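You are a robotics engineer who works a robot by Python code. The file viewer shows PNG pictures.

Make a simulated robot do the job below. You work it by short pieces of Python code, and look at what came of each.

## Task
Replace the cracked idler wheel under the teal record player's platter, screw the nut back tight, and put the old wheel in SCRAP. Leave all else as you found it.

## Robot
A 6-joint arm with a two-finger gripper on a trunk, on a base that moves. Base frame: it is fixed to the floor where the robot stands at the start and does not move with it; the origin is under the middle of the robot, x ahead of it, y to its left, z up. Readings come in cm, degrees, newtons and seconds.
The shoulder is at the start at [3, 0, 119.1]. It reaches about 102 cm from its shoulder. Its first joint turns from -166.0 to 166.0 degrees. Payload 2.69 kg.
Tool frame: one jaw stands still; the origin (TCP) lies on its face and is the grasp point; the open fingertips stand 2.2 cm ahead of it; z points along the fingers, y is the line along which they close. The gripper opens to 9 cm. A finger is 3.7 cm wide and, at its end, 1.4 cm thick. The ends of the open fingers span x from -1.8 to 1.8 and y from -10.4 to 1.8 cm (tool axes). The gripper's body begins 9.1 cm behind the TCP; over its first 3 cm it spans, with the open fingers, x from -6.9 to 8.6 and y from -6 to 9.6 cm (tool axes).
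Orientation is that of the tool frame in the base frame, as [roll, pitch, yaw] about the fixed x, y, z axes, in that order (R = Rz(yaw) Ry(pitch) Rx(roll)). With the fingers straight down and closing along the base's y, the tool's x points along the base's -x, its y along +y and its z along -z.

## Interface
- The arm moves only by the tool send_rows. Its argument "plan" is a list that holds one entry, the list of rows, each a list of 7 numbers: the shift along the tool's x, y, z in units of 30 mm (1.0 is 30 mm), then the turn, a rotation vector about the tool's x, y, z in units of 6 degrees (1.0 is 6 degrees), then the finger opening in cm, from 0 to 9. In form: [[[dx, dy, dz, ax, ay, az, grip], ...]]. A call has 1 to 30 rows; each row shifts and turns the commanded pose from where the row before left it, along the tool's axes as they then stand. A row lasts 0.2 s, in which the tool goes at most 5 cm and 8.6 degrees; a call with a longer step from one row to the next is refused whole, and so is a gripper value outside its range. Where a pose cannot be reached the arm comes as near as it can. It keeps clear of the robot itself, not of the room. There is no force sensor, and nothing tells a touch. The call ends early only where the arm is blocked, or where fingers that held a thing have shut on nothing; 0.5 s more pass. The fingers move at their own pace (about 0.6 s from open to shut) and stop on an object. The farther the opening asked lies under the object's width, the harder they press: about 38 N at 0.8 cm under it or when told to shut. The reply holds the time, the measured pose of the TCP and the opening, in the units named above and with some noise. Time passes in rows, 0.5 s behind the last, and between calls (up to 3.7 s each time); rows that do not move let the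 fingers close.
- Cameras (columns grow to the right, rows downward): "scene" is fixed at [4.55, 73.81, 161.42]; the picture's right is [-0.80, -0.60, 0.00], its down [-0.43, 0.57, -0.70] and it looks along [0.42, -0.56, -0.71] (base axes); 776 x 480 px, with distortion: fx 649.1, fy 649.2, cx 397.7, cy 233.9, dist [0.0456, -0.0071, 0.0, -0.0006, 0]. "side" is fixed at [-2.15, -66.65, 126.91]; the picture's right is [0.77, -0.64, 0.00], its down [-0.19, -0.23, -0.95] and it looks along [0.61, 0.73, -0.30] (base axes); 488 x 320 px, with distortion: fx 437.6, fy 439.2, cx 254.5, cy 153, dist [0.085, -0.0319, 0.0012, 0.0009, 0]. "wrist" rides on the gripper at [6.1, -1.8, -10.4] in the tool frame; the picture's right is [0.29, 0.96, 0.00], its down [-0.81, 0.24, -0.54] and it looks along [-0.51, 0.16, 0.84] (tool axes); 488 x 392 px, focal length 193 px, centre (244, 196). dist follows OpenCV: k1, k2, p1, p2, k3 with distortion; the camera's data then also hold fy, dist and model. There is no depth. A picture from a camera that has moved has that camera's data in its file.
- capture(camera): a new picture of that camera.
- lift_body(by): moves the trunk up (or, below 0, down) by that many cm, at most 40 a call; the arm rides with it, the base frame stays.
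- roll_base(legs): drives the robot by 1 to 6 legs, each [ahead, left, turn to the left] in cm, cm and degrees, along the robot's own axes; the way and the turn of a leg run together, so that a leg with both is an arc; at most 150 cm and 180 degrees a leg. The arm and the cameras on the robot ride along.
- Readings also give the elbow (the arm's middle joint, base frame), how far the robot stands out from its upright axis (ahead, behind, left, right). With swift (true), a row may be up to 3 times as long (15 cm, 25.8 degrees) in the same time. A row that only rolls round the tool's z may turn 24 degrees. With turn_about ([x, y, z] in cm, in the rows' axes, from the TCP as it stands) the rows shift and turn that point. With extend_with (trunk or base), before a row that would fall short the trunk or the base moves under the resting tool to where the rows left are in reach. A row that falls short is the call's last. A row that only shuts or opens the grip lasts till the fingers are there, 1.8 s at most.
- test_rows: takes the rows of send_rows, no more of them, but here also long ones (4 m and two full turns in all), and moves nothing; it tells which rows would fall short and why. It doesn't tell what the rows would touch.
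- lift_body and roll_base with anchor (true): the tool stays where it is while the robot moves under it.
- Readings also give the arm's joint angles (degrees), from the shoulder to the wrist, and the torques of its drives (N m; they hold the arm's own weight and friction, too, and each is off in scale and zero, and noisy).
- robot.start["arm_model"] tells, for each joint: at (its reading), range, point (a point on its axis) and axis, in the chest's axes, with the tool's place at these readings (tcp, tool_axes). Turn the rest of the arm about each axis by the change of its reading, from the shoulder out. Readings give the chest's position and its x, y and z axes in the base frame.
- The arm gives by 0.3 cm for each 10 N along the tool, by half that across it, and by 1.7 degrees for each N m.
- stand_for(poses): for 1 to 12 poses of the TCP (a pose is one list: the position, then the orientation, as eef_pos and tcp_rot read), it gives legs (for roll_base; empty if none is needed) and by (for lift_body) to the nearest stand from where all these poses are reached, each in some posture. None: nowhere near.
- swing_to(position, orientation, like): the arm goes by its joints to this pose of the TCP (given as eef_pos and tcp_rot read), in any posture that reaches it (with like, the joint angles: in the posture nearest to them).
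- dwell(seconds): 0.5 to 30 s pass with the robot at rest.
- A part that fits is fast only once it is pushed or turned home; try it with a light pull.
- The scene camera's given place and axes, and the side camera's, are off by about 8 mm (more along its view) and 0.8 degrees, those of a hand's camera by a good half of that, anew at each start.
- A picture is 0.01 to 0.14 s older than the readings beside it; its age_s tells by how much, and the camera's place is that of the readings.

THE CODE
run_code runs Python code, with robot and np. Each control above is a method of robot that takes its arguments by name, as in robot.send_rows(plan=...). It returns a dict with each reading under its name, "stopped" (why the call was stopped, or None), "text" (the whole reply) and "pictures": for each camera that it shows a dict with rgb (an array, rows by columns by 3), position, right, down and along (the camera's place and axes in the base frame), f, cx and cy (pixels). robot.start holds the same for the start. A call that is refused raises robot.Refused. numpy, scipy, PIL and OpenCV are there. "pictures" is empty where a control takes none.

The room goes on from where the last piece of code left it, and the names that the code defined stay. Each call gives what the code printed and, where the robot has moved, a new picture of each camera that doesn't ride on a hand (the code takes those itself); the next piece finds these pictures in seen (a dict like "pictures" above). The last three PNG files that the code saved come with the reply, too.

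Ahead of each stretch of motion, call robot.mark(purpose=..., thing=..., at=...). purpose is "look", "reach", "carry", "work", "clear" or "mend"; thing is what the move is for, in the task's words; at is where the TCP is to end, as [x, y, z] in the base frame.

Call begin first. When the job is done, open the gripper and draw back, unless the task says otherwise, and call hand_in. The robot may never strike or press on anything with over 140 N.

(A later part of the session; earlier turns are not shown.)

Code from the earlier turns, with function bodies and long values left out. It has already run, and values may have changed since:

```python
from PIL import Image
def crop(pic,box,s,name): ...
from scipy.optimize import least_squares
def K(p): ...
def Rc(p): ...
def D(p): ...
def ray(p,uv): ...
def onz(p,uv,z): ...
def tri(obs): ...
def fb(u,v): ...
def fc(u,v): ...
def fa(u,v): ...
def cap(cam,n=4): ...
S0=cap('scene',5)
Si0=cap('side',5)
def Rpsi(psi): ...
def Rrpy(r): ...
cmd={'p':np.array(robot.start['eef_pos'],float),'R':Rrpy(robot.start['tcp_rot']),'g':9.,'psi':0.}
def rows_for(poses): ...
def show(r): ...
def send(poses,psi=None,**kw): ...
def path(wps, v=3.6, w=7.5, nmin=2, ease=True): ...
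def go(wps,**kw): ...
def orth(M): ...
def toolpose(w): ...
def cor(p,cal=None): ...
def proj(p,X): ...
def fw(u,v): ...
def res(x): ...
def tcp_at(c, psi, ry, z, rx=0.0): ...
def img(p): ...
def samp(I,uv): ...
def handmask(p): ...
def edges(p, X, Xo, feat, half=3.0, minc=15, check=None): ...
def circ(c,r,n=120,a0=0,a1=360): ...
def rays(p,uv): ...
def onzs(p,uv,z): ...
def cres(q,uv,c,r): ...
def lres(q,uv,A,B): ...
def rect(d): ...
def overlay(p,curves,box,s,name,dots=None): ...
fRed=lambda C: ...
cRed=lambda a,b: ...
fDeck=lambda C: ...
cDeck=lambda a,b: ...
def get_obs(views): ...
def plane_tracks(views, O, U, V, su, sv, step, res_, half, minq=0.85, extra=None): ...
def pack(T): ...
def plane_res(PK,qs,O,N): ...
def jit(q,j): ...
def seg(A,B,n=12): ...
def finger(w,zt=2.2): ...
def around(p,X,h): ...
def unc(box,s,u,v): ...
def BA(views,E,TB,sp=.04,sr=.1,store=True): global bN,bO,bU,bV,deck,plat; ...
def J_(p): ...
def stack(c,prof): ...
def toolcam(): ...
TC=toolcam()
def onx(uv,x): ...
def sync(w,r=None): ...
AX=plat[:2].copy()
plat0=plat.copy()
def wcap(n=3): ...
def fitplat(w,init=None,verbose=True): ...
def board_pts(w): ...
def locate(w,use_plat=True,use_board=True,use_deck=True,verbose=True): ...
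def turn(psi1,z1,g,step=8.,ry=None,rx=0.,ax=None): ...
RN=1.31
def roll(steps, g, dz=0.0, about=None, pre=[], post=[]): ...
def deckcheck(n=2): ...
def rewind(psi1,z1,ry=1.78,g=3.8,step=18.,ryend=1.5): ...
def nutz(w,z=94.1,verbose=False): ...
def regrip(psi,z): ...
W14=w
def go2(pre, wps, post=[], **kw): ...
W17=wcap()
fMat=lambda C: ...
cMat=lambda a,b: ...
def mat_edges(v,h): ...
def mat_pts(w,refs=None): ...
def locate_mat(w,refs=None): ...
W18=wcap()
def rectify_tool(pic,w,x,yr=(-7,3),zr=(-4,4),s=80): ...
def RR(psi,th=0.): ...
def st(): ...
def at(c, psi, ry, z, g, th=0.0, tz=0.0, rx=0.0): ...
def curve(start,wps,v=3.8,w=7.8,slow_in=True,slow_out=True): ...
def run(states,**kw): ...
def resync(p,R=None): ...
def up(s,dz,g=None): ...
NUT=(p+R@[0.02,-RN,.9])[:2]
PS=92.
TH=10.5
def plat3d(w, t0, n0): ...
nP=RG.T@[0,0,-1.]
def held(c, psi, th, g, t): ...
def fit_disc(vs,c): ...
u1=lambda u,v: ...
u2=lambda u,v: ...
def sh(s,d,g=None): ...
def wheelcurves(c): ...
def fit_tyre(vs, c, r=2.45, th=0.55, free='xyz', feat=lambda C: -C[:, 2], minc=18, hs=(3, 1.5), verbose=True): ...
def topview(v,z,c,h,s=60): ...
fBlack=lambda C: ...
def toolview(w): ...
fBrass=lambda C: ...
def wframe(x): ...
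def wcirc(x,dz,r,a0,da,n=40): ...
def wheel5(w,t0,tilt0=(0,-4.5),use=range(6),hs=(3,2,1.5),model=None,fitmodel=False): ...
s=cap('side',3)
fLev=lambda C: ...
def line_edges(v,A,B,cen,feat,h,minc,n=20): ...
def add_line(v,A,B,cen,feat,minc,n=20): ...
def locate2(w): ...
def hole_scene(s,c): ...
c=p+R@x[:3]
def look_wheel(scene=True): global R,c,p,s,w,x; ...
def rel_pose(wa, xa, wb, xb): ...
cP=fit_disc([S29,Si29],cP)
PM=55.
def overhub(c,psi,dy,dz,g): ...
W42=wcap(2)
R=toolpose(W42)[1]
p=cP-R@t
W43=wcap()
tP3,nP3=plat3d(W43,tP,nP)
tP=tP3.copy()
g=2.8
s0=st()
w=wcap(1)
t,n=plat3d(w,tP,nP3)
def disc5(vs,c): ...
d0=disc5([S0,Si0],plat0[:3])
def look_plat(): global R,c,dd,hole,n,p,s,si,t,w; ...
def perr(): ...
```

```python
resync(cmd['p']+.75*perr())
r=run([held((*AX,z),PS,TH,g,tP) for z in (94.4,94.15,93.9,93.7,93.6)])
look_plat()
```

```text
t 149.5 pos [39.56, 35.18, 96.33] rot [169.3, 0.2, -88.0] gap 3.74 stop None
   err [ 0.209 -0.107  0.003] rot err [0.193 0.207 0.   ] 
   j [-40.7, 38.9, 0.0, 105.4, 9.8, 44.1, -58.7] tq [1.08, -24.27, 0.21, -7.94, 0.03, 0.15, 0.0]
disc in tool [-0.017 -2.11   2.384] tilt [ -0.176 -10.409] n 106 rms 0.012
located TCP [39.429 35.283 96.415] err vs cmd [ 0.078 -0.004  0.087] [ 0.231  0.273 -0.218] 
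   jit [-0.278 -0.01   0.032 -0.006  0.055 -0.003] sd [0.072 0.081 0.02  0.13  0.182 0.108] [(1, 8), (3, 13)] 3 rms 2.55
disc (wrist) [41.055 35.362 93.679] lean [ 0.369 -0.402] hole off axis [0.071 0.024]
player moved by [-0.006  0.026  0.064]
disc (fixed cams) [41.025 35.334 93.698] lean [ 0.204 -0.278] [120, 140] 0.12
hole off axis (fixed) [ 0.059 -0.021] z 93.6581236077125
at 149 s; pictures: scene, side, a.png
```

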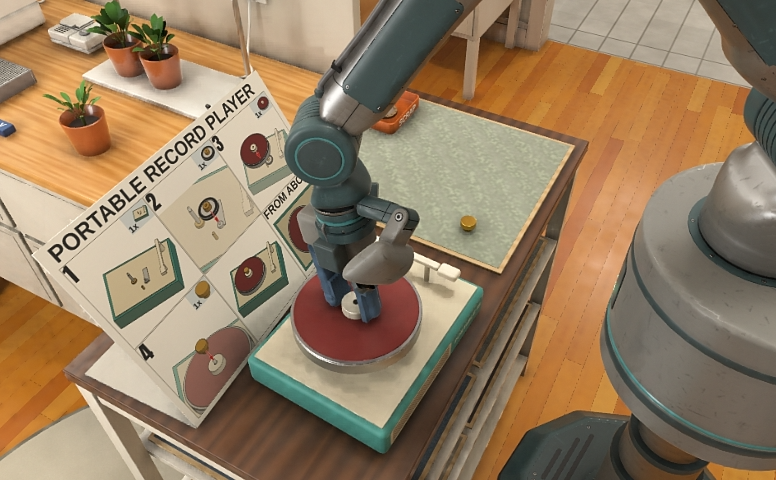

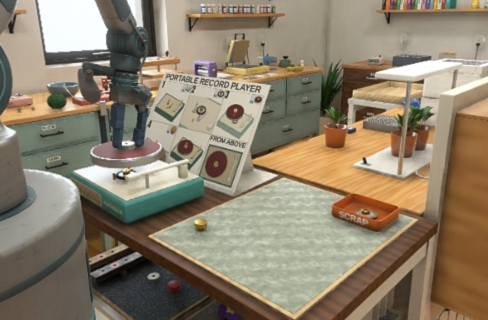

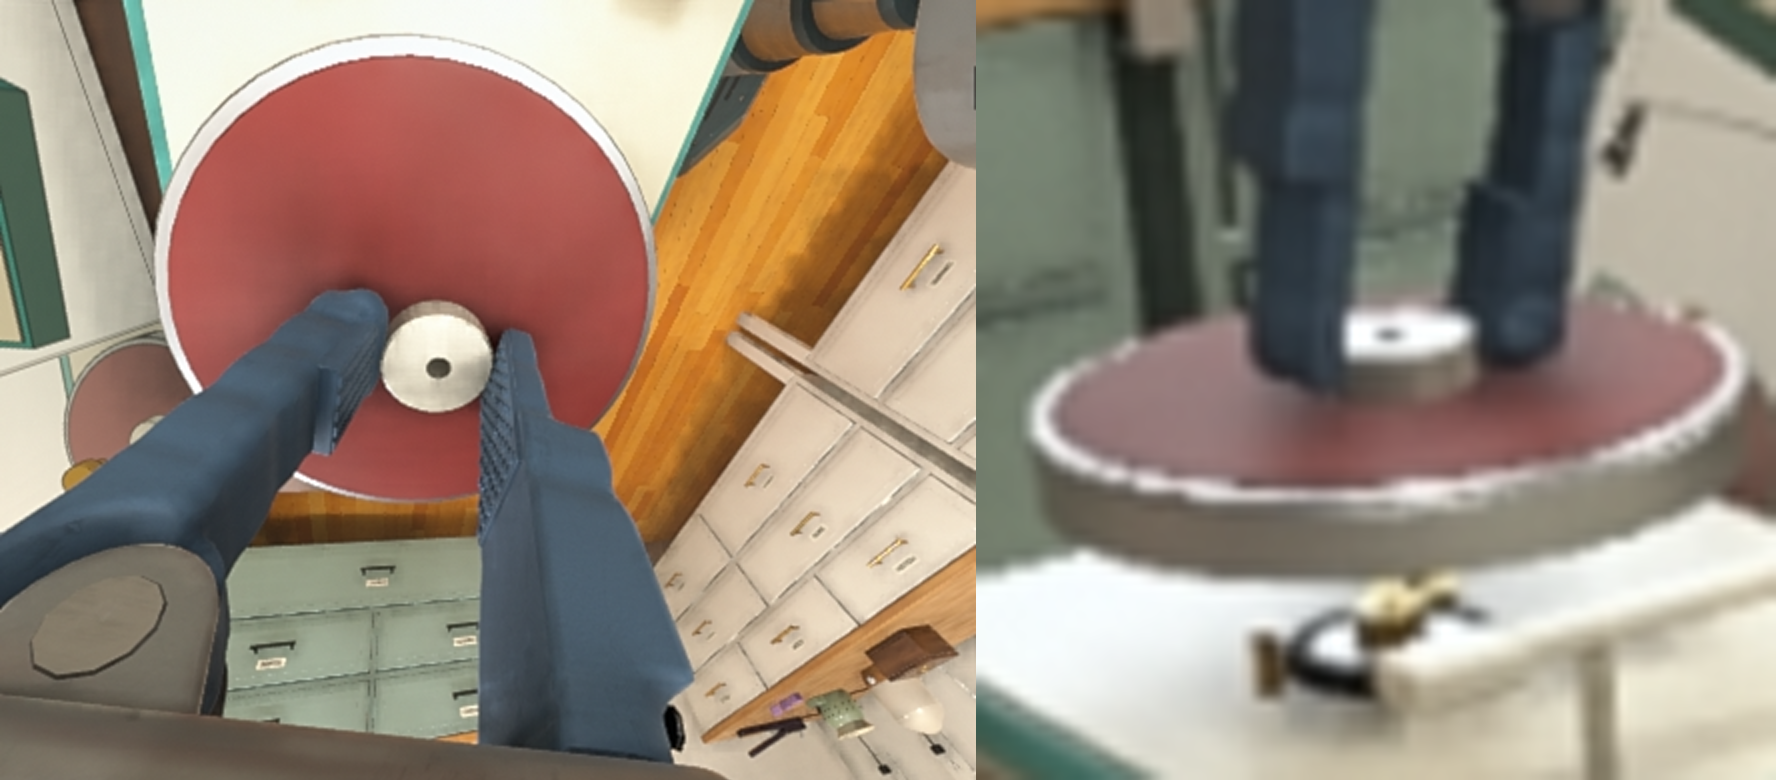

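```python
resync(cmd['p']+.8*perr())
r=run([held((*AX,z),PS,TH,g,tP) for z in (93.3,92.85,92.35,91.85,91.45,91.15,90.98,90.92)])
look_plat()
if abs(hole[2]-90.92)<.14 and r['joint torques'][1]<-23.3:
    resync(cmd['p']+.6*perr())
    robot.mark(purpose='work',thing='platter',at=[float(v) for v in held(plat0[:3],PS,TH,g,tP)[:3]])
    r=run([held((*AX,z),PS,TH,g,tP) for z in (90.75,90.58,90.42,90.38)])
    look_plat()
overlay(w,[],(160,120,280,240),8,'b.png');
```

```text
t 151.3 pos [39.36, 35.23, 93.62] rot [169.7, 0.2, -88.2] gap 3.74 stop None
   err [ 0.009 -0.057 -0.027] rot err [ 0.207 -0.193 -0.2  ] 
   j [-41.0, 41.7, 0.0, 105.6, 10.0, 40.9, -59.0] tq [-0.39, -25.08, 0.63, -6.44, 0.45, 0.63, -0.01]
disc in tool [-0.02  -2.105  2.382] tilt [  0.011 -10.51 ] n 102 rms 0.01
located TCP [39.293 35.258 93.684] err vs cmd [-0.058 -0.03   0.036] [ 0.025 -0.098 -0.064] 
   jit [-0.133 -0.08  -0.043 -0.122  0.102  0.156] sd [0.056 0.082 0.016 0.14  0.152 0.095] [(1, 20), (3, 13)] 1 rms 0.71
disc (wrist) [40.932 35.334 90.961] lean [-0.108 -0.014] hole off axis [-0.034 -0.019]
player moved by [-0.008  0.028  0.068]
disc (fixed cams) [40.937 35.376 91.013] lean [-0.483 -0.194] [110, 124] 0.12
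hole off axis (fixed) [-0.002  0.019] z 90.97220189098034
t 152.3 pos [39.46, 35.3, 93.37] rot [169.6, 0.1, -88.2] gap 3.74 stop None
   err [0.109 0.013 0.263] rot err [ 0.103 -0.097 -0.2  ] 
   j [-41.0, 42.3, 0.0, 105.2, 10.1, 40.8, -59.0] tq [-0.81, -20.88, 0.38, -5.98, 0.27, -0.46, -0.07]
disc in tool [-0.015 -2.098  2.379] tilt [  0.216 -10.573] n 103 rms 0.011
located TCP [39.335 35.304 93.35 ] err vs cmd [-0.016  0.017  0.243] [-0.009  0.066 -0.113] 
   jit [-0.137  0.009 -0.024 -0.015  0.147  0.112] sd [0.056 0.074 0.016 0.125 0.155 0.088] [(1, 19), (3, 13)] 1 rms 0.34
disc (wrist) [40.961 35.372 90.626] lean [-0.014  0.218] hole off axis [-0.008  0.01 ]
player moved by [-0.009  0.028  0.068]
disc (fixed cams) [40.955 35.376 90.661] lean [-0.334  0.059] [105, 120] 0.12
hole off axis (fixed) [0.01  0.009] z 90.6207731811221
at 152 s; pictures: scene, side, a.png, b.png
```

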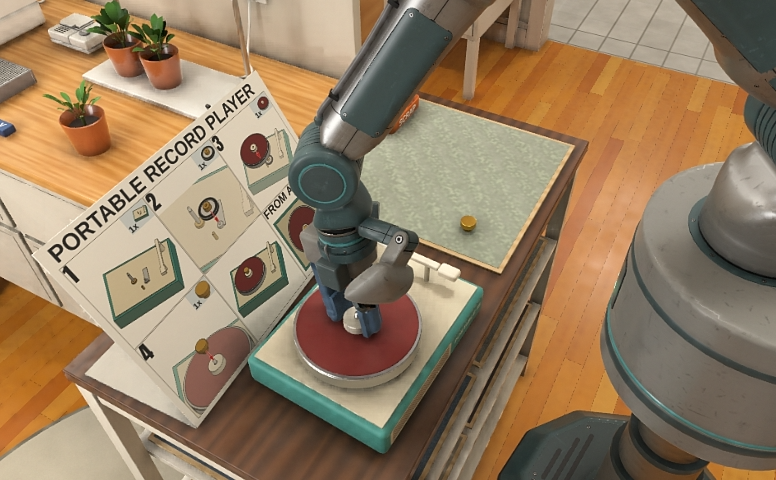

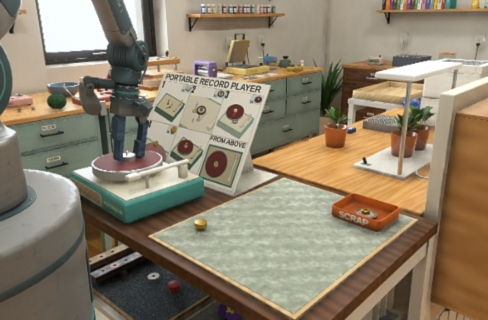

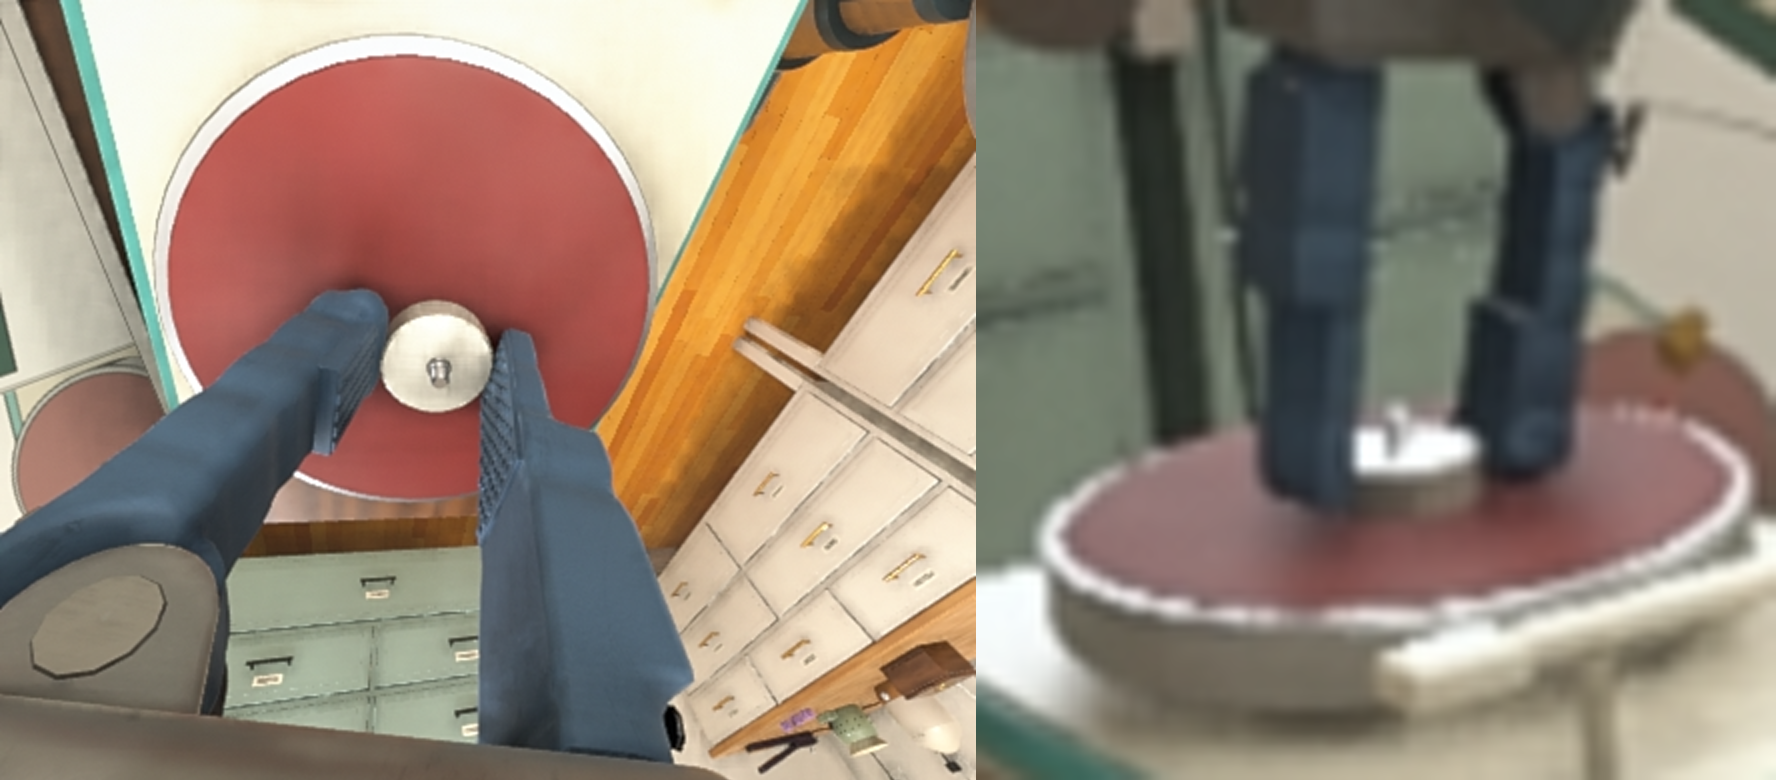

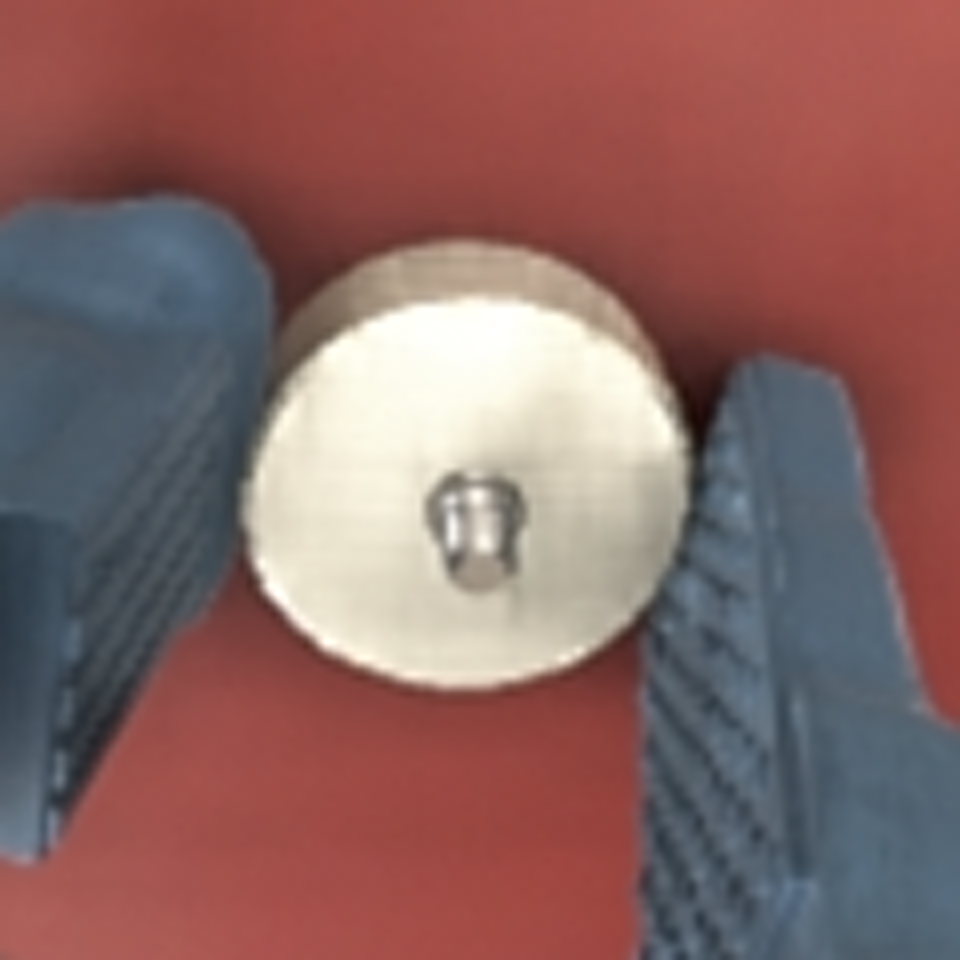

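```python
s0=held((*AX,90.6),PS,TH,g,tP); yd=Rpsi(PS)[:,1]
robot.mark(purpose='clear',thing='platter',at=[float(v) for v in s0[:3]+yd*.3+[0,0,.9]])
r=run([up(s0,0,3.5),up(s0,.1,4.05),sh(s0,yd*.12+[0,0,.35],4.4),sh(s0,yd*.3+[0,0,.9],4.4)])
PU=165.
robot.mark(purpose='reach',thing='nut',at=[float(v) for v in at(NUT,PU,RN,85.25,3)[:3]])
off2=np.array([0,-.15])
r=run(curve(st(),[up(st(),2.3),at((41.2,29.5),103,2,98.3,4.3,8.5),at((42,13),142,1.9,97,4.0,2.5),at(NUT+off2+[0,.7],160,1.85,91.5,4.0,0),at(NUT+off2,PU,1.85,87.7,4.0,0)]))
W45=wcap(); W45['n']='W45'; p,R=locate_mat(W45)
NM=[[-.03,1.32,0,80,fBrass,25],[-.72,1.32,180,80,fBrass,20]]
def nutfit(w,t0,free=3,hs=(5,2.5,1.5),feat=None):
    v=toolview(w); x=np.r_[t0,0,0]
    for h in hs:
        ES=[(m,edges(v,wcirc(x,*m[:4]),wcirc(x,m[0],m[1]+.05,*m[2:4]),feat or m[4],h,m[5])) for m in NM]; ES=[(m,rays(TC,e)) for m,e in ES if len(e)>3]
        def one(c,m,d):
            c=c-[0,0,m[0]]; X=TC['position']+d*((c[2]-TC['position'][2])/d[:,2])[:,None]; return np.linalg.norm(X-c,axis=1)-m[1]
        s=least_squares(lambda y:np.concatenate([one(np.r_[y,x[free:3]],m,d) for m,d in ES]),x[:free],loss='cauchy',f_scale=.02); x[:free]=s.x
    print('nut in tool',x[:3],[(len(d),round(float(np.median(one(x[:3],m,d))),3)) for m,d in ES]); return x[:3]
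nutfit(W17,[.02,-1.31,.54],2); nutfit(W18,[.02,-1.31,.54],2)
tn=nutfit(W45,R.T@(np.r_[NUT,84.75]-p),2); print('nut at',p+R@tn)
crop(W45,(0,0,488,392),2,'a.png')
```

```text
t 153.5 pos [39.31, 35.26, 94.32] rot [169.4, -0.2, -88.3] gap 4.45 stop None
   err [ 0.259 -0.017  0.093] rot err [-0.203  0.093 -0.3  ] 
   j [-41.1, 41.0, 0.0, 105.8, 9.9, 41.8, -58.6] tq [0.37, -23.32, 0.13, -6.48, 0.2, 0.17, -0.07]
t 157.2 pos [41.89, 2.69, 87.58] rot [-179.8, 0.1, -15.3] gap 4.15 stop None
   err [-0.011  0.02  -0.12 ] rot err [ 0.219  0.044 -0.3  ] 
   j [-3.8, 39.5, 0.0, 131.3, 1.2, 9.2, -162.1] tq [-0.51, -19.12, 0.37, -2.61, 0.04, 0.09, 0.09]
located TCP [41.881  2.861 87.689] err [-0.02   0.191 -0.011] jit [-0.108  0.048  0.045  0.212 -0.051 -0.054] 37 rms 0.52
nut in tool [ 0.051 -1.317  0.54 ] [(22, 0.004), (21, -0.0)]
nut in tool [ 0.073 -1.324  0.54 ] [(21, 0.038), (22, 0.006)]
nut in tool [ 0.186 -1.776  2.95 ] [(40, -0.003), (32, -0.03)]
nut at [42.522  4.543 84.749]
at 157 s; pictures: scene, side, a.png
```

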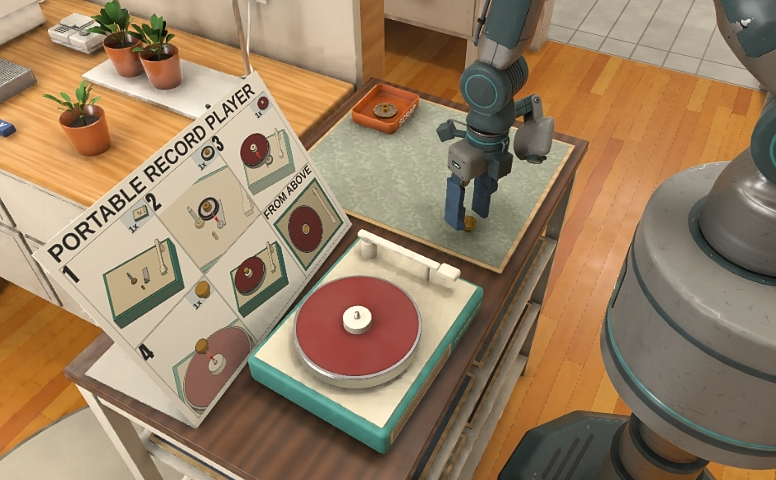

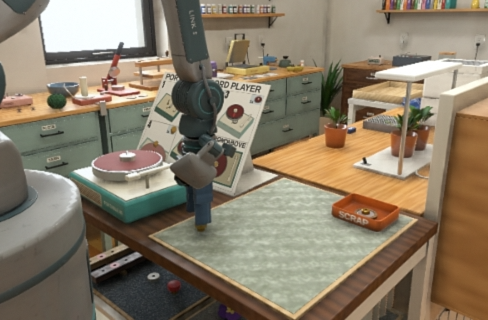

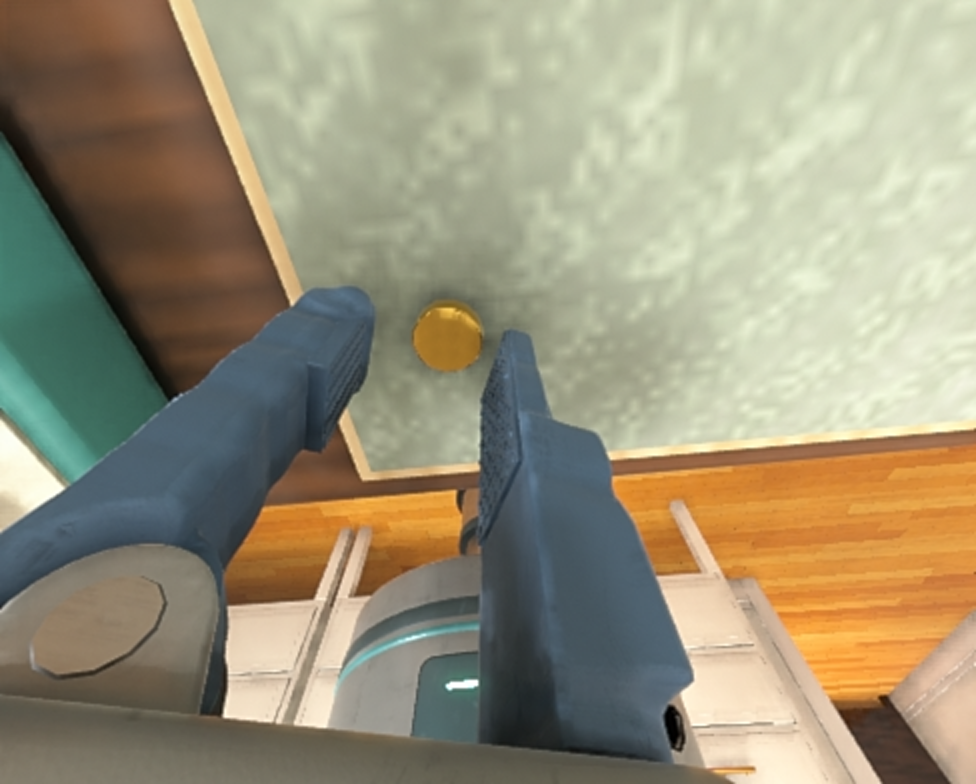

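```python
NUT=(p+R@(tn-[.03,0,0]))[:2]; resync(p)
r=run([at(NUT,PU,1.75,87.1,3.9),at(NUT,PU,1.72,86.3,3.6),at(NUT,PU,1.65,85.65,3.6),at(NUT,PU,1.56,85.35,3.25),at(NUT,PU,1.54,85.3,3.25)])
W46=wcap(); W46['n']='W46'; p,R=locate_mat(W46,[J_(W45)]); tn=nutfit(W46,R.T@(np.r_[NUT,84.75]-p),2); print('nut at',p+R@tn)
crop(W46,(130,100,330,290),5,'a.png')
```

```text
t 158.6 pos [42.25, 2.71, 85.26] rot [-179.9, 0.3, -15.3] gap 3.26 stop None
   err [ 0.155 -0.354 -0.04 ] rot err [ 0.175  0.263 -0.3  ] 
   j [-4.0, 43.2, 0.0, 129.9, 1.5, 7.0, -162.3] tq [-0.82, -20.27, 0.17, -1.83, 0.04, 0.02, 0.01]
located TCP [42.069  2.981 85.344] err [-0.026 -0.083  0.044] jit [-0.105  0.063  0.067  0.029  0.009 -0.016] 25 rms 0.18
nut in tool [ 0.052 -1.635  0.598] [(34, 0.014), (29, 0.018)]
nut at [42.547  4.547 84.75 ]
at 159 s; pictures: scene, side, a.png
```

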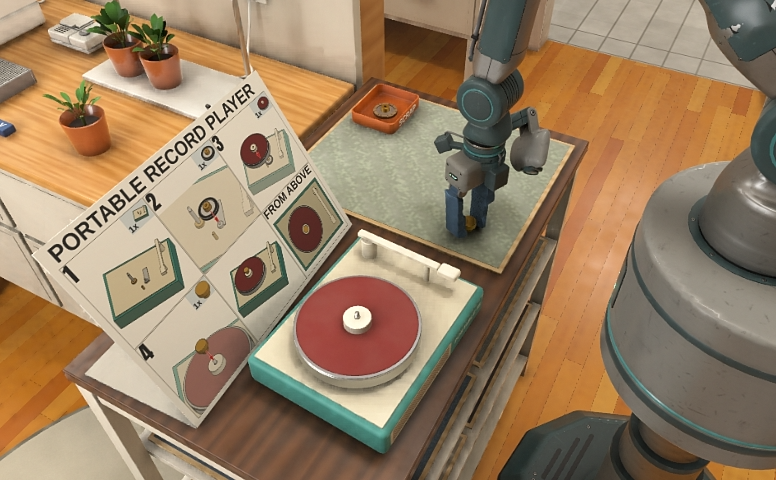

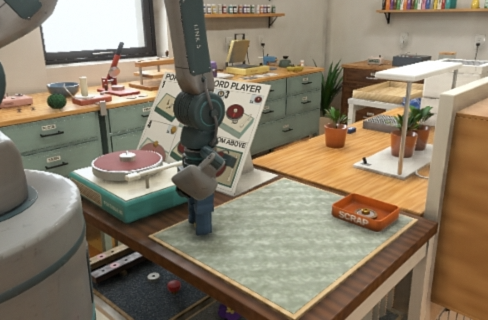

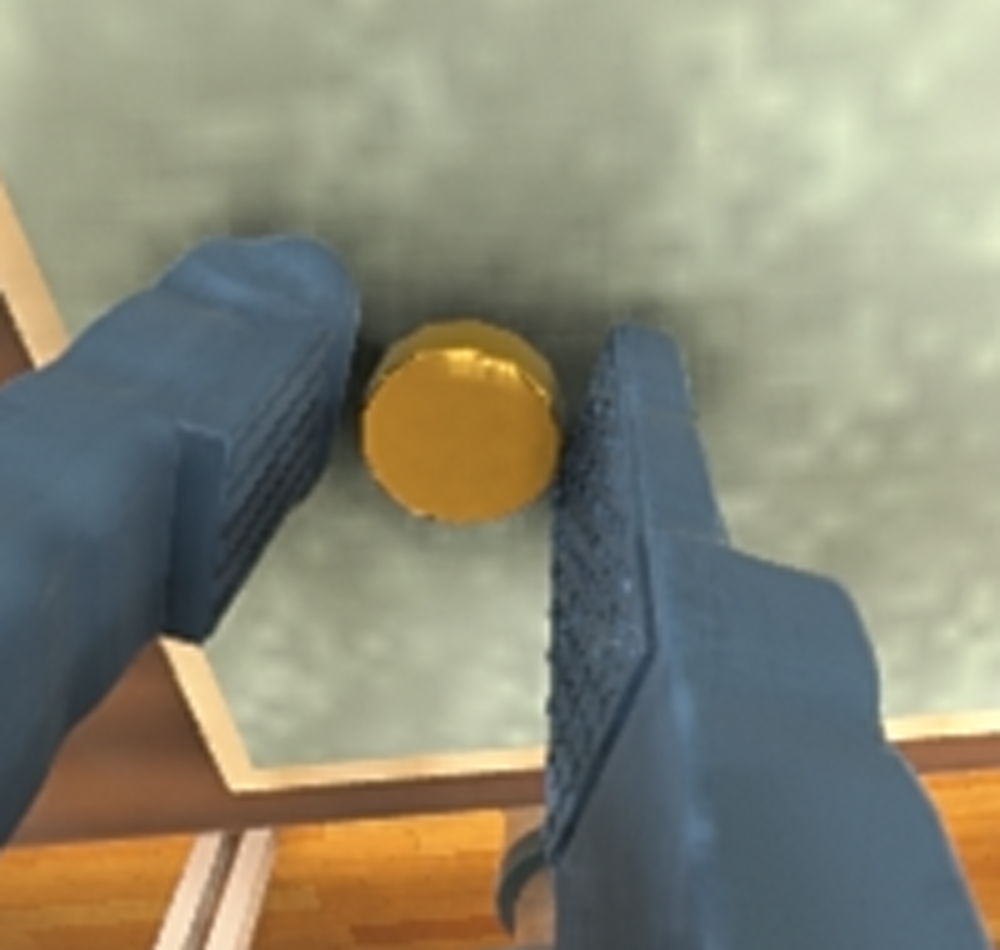

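```python
resync(cmd['p']+.75*(p-cmd['p']))
r=run([at(NUT,PU,1.39,85.26,2.9)])
w=wcap(2); w['n']='w'; p,R=locate_mat(w,[J_(W45)]); tn=nutfit(w,R.T@(np.r_[NUT,84.75]-p),2)
resync(cmd['p']+.8*(p-cmd['p']))
r=run([at(NUT,PU,1.36,85.26,2.5),at(NUT,PU,1.36,85.26,1.6)])
W47=wcap(); W47['n']='W47'; p,R=locate_mat(W47,[J_(W45)]); tn=nutfit(W47,R.T@(np.r_[NUT,84.75]-p),2); print('nut at',p+R@tn)
Image.fromarray(np.hstack([overlay(v,[],(185,145,270,230),9,None) for v in (W47,W17)])).save('a.png')
```

```text
t 159.3 pos [42.32, 2.94, 85.2] rot [-180.0, 0.3, -15.2] gap 2.92 stop None
   err [ 0.186 -0.269 -0.06 ] rot err [ 0.078  0.29  -0.2  ] 
   j [-4.3, 43.4, 0.0, 129.6, 1.4, 7.1, -161.9] tq [0.21, -20.95, 0.35, -2.22, 0.2, -0.02, -0.02]
located TCP [42.188  3.197 85.213] err [ 0.055 -0.011 -0.047] jit [-0.126 -0.008  0.048  0.063 -0.016 -0.05 ] 24 rms 0.22
nut in tool [-0.002 -1.397  0.465] [(31, 0.014), (27, 0.024)]
t 160.5 pos [42.1, 3.02, 85.2] rot [180.0, 0.1, -15.2] gap 2.5 stop None
   err [-0.041 -0.218 -0.06 ] rot err [ 0.026  0.097 -0.2  ] 
   j [-4.5, 43.3, 0.0, 130.0, 0.4, 6.7, -160.7] tq [0.18, -20.45, 0.51, -2.1, 0.09, -0.02, -0.03]
located TCP [42.13   3.307 85.282] err [-0.012  0.07   0.022] jit [-0.039  0.088  0.032  0.084 -0.013 -0.027] 24 rms 0.22
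nut in tool [ 0.034 -1.306  0.532] [(29, 0.008), (21, 0.051)]
nut at [42.506  4.559 84.75 ]
at 161 s; pictures: scene, side, a.png
```

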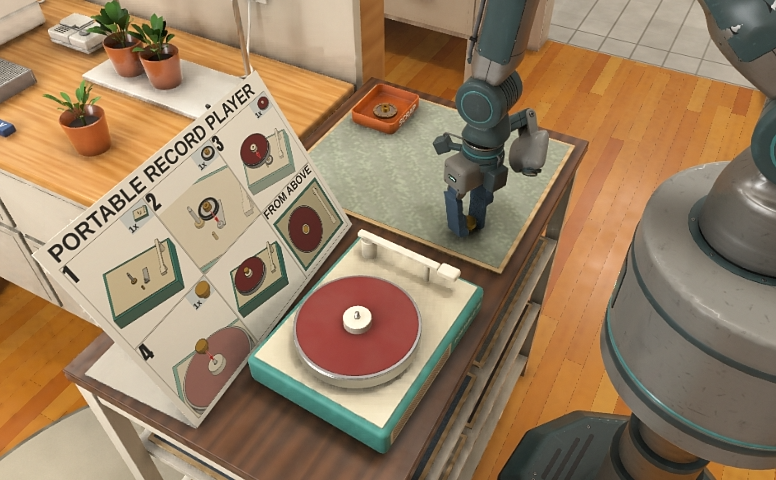

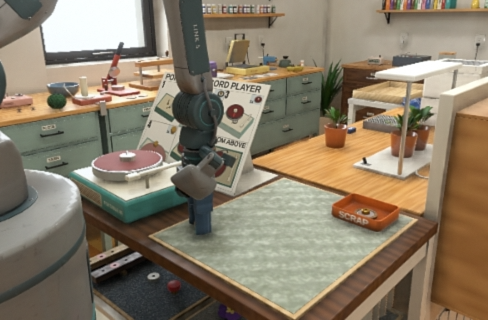

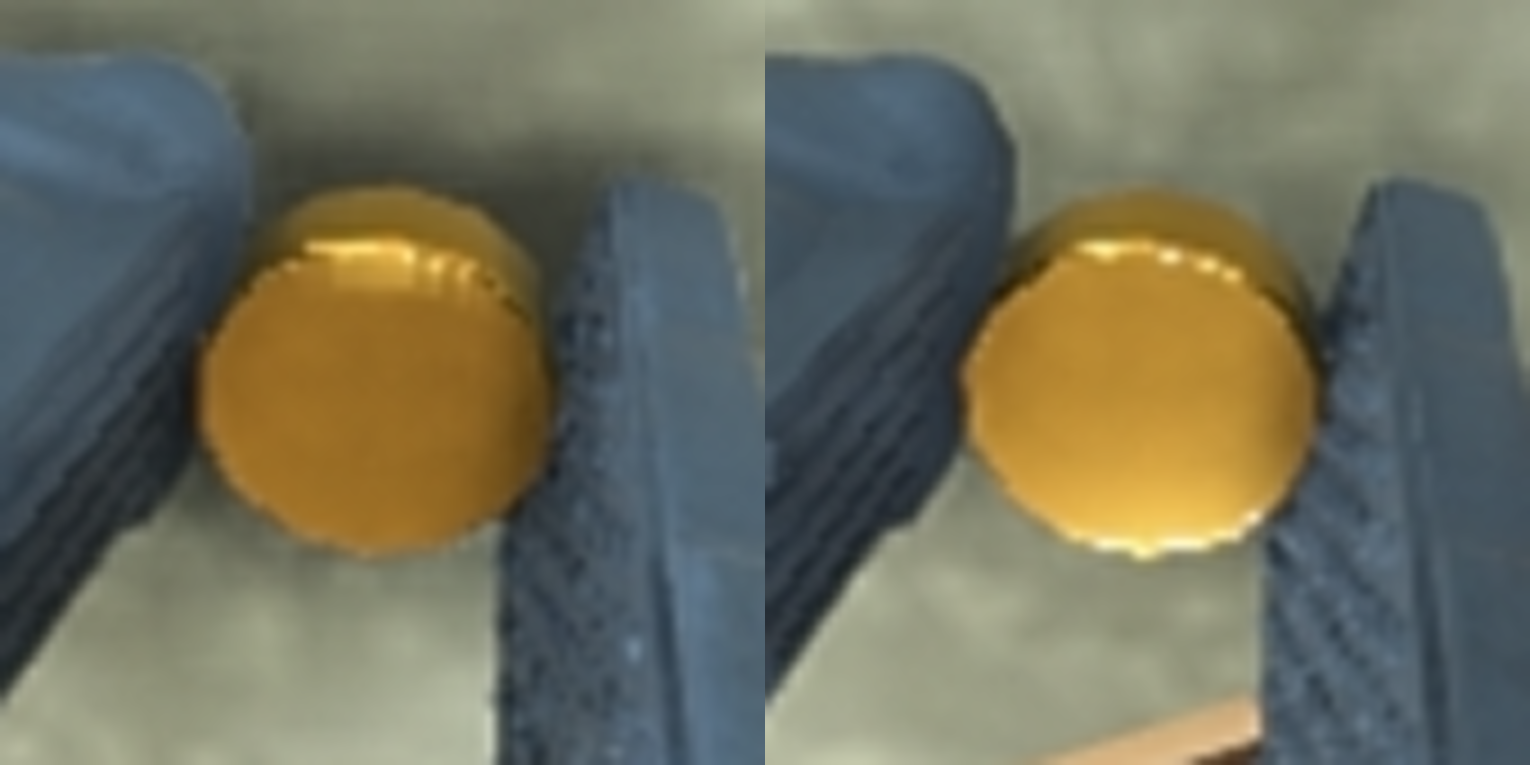

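```python
tU=np.array([.02,-1.31,.53]); g=1.6; PE=206.
robot.mark(purpose='carry',thing='nut',at=[float(v) for v in held((*AX,94.4),PE,0,g,tU)[:3]])
resync(cmd['p']+[-.05,-.2,0]); s0=st()
A=[up(s0,.3),up(s0,1.1)]
r=run(A+curve(A[-1],[up(s0,4),held((42.4,6,94.5),167,0,g,tU),held((42,14,99),179,0,g,tU),held((41.2,30.5,99.3),200,0,g,tU),held((*AX,97.5),PE,0,g,tU),held((*AX,95.6),PE,0,g,tU)]))
def look_nut(pics=True):
    global w,p,R,c,s,si
    w=wcap(2); p,R=locate(w,verbose=False); c=p+R@tU; b=p+R@(tU+[0,0,2.0]); print('nut top',c,'bottom off axis',b[:2]-AX,'lean',np.degrees(-R[:2,2]),'err',p-cmd['p'])
    if pics:
        s,_=deckcheck(2); si=cap('side',3); si['cam']='side'
        Image.fromarray(np.hstack([overlay(w,[],(175,135,275,235),6,None),overlay(s,[],around(s,[*AX,93.5],30),10,None),overlay(si,[],around(si,[*AX,93.5],20),15,None)])).save('a.png')
look_nut(); nutfit(w,tU,2,feat=lambda C:C[:,1]-C[:,2]); nutfit(W14,[-.008,-1.31,.595],2,feat=lambda C:C[:,1]-C[:,2]);
```

```text
t 164.6 pos [41.59, 34.21, 96.11] rot [-179.9, 0.0, 25.7] gap 2.5 stop None
   err [ 0.064  0.043 -0.02 ] rot err [ 0.09   0.044 -0.3  ] 
   j [-41.6, 36.8, 0.0, 109.9, -0.1, 33.1, -164.1] tq [-0.01, -23.16, 0.14, -6.26, 0.22, -0.05, -0.06]
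nut top [41.017 35.441 95.522] bottom off axis [0.044 0.097] lean [ 0.123 -0.27 ] err [ 0.042  0.082 -0.085]
player moved by [-0.008  0.026  0.073]
nut in tool [ 0.021 -1.3    0.53 ] [(22, -0.002), (7, -0.009)]
nut in tool [-0.014 -1.309  0.595] [(22, 0.003), (14, 0.002)]
at 165 s; pictures: scene, side, a.png
```

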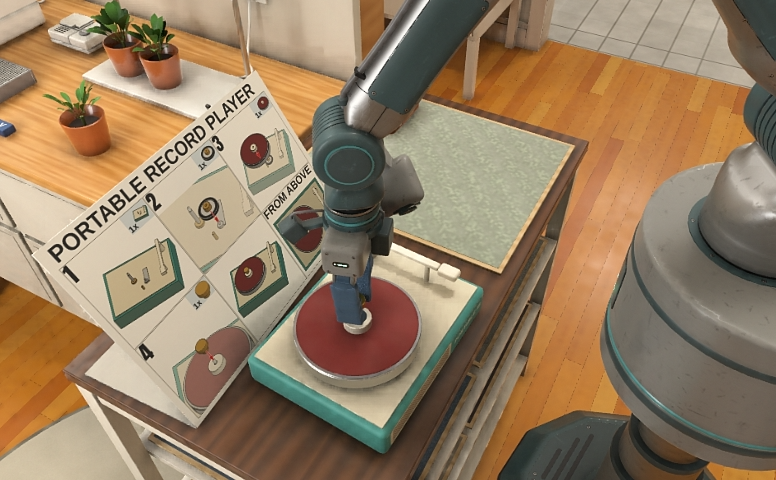

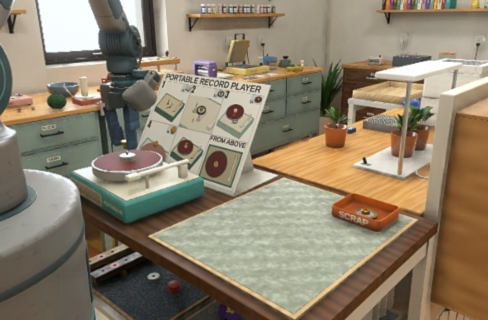

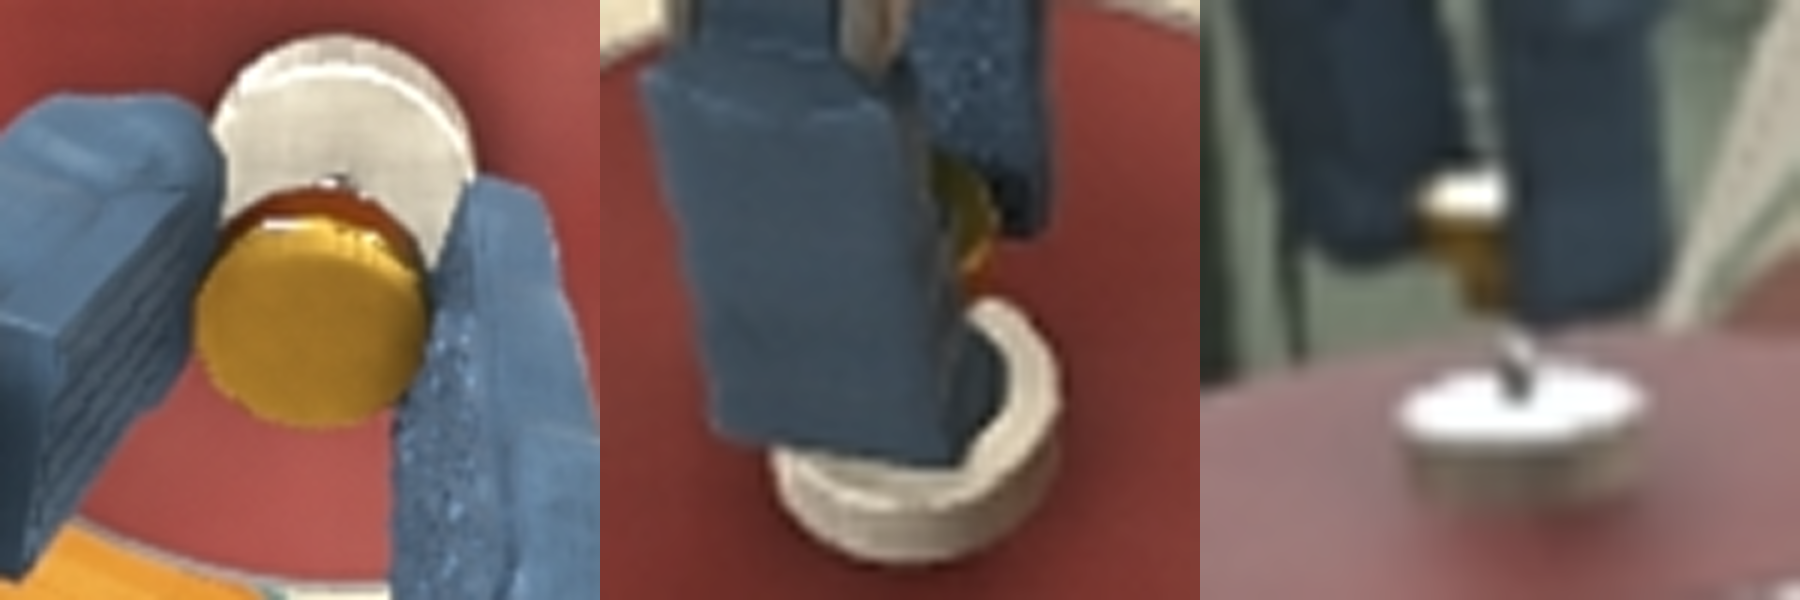

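```python
dd=disc5([s,si],plat0[:3]); print(dd[:3]-d0[:3])
resync(cmd['p']+.8*(p-cmd['p']))
r=run([held((*AX,z),PE,0,g,tU) for z in (95.35,95.05,94.8,94.7)])
look_nut()
```

```text
disc (fixed cams) [40.955 35.387 90.659] lean [-0.117 -0.078] [131, 128] 0.09
[-0.005  0.027 -0.003]
t 165.8 pos [41.72, 34.09, 95.45] rot [-179.9, 0.0, 25.7] gap 2.5 stop None
   err [ 0.194 -0.077  0.22 ] rot err [ 0.09   0.044 -0.3  ] 
   j [-41.4, 37.5, 0.0, 110.2, -0.1, 32.1, -164.2] tq [-0.17, -22.41, 0.41, -6.38, 0.15, 0.1, -0.08]
nut top [41.034 35.239 94.806] bottom off axis [ 0.061 -0.103] lean [ 0.084 -0.313] err [ 0.058 -0.12   0.099]
player moved by [-0.008  0.026  0.073]
at 166 s; pictures: scene, side, a.png
```

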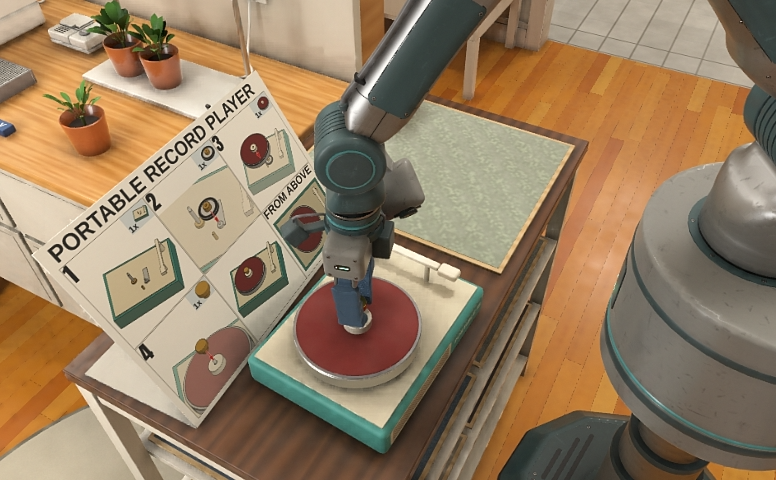

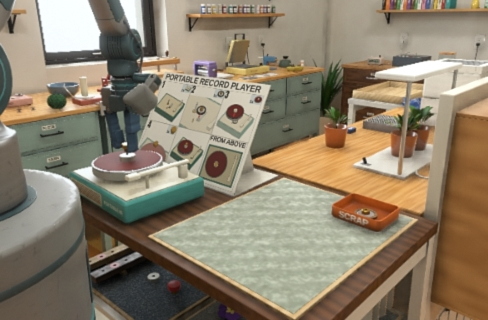

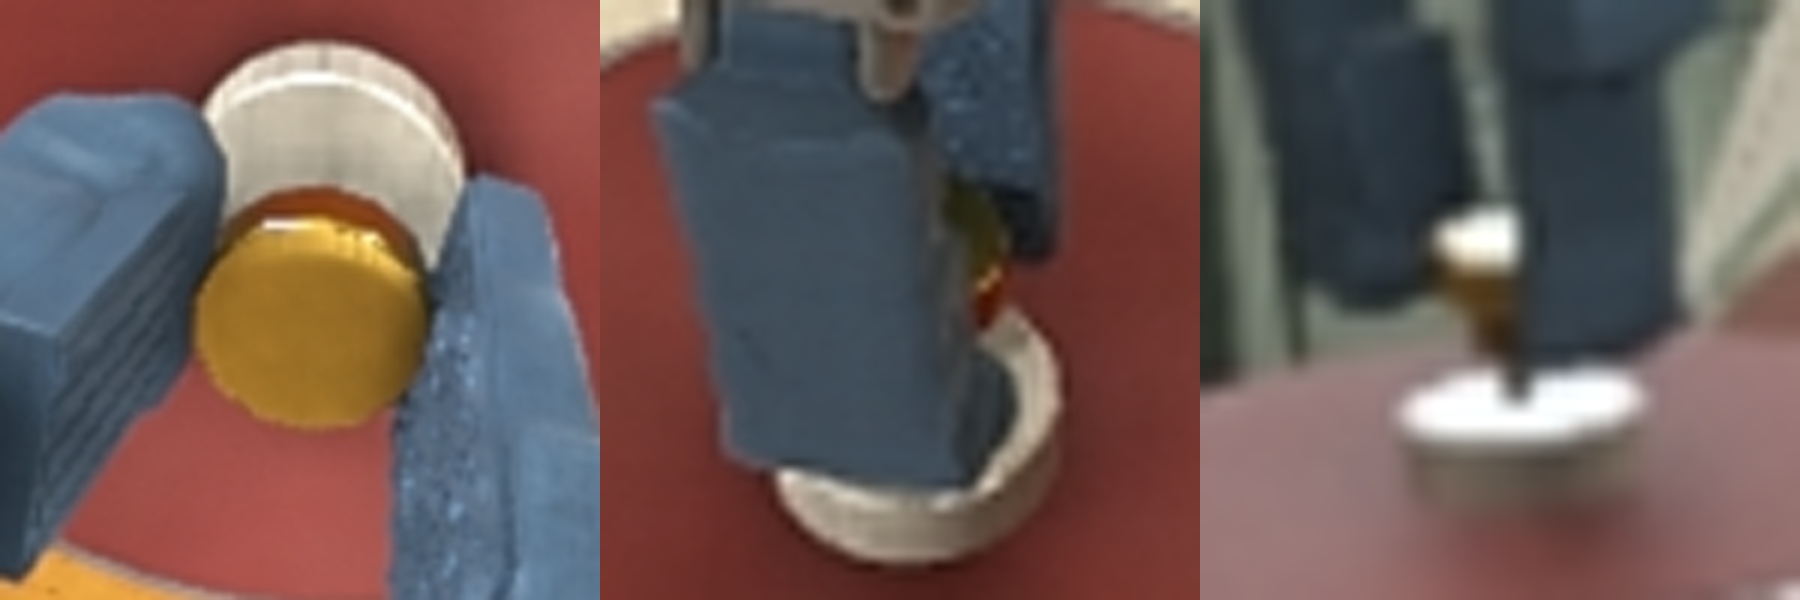

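```python
resync(cmd['p']+.8*(p-cmd['p']))
r=run([held((*AX,z),PE,0,g,tU) for z in (94.74,94.6,94.45,94.33,94.28)])
look_nut()
```

```text
t 166.9 pos [41.69, 34.19, 95.01] rot [179.9, 0.0, 25.8] gap 2.5 stop None
   err [0.164 0.023 0.2  ] rot err [-0.09  -0.044 -0.2  ] 
   j [-41.5, 38.1, 0.0, 110.0, -0.2, 31.8, -164.0] tq [-0.72, -22.36, 0.29, -7.04, 0.2, -0.47, 0.0]
nut top [40.96  35.285 94.349] bottom off axis [-0.011 -0.061] lean [ 0.039 -0.211] err [-0.015 -0.073  0.065]
player moved by [-0.003  0.03   0.056]
at 167 s; pictures: scene, side, a.png
```

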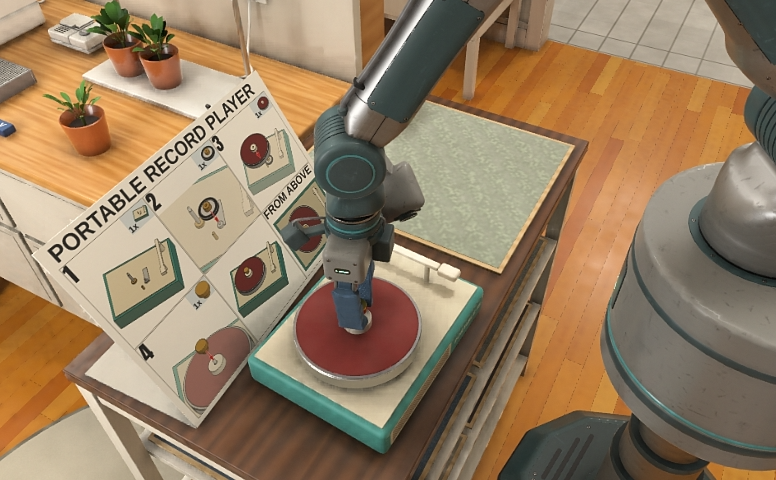

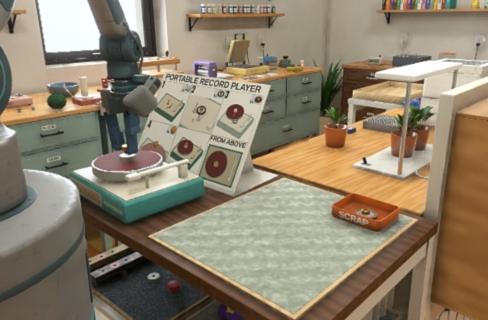

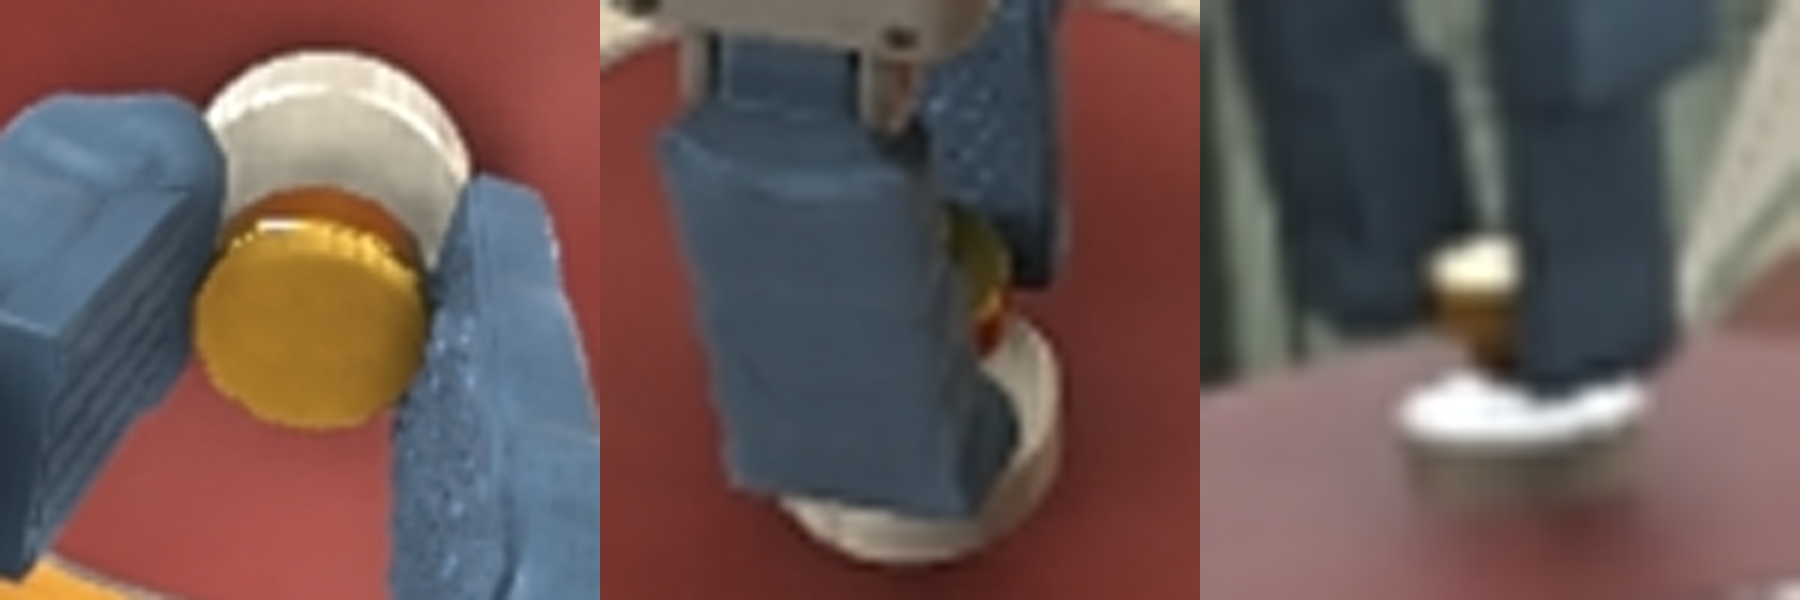

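```python
plat=plat0.copy(); plat[:2]+=[0,.02]
robot.mark(purpose='work',thing='nut',at=[float(v) for v in held((*AX,93.97),-124,0,g,tU)[:3]])
zc=c[2]; tin=0
r=roll([-4,-7]+[-8.4]*12,1.6,-.12,about=[tU[0],-RN,0]); tin+=111.8
look_nut(); print('turned',tin,'sank',zc-c[2],nutz(w,94.3))
```

```text
t 170.2 pos [39.92, 35.24, 94.85] rot [179.9, -0.2, -86.3] gap 2.5 stop None
   err [ 0.258 -0.037  0.16 ] rot err [-0.206  0.086 -0.5  ] 
   j [-43.9, 37.7, 0.0, 110.9, -0.3, 31.4, -49.5] tq [-1.51, -21.04, 0.28, -7.46, 0.39, -0.63, -0.11]
nut top [40.995 35.364 94.309] bottom off axis [0.022 0.008] lean [0.092 0.08 ] err [0.025 0.024 0.151]
player moved by [-0.002  0.033  0.038]
turned 111.8 sank 0.04070335943802661 (np.float64(94.349), 27)
at 170 s; pictures: scene, side, a.png
```

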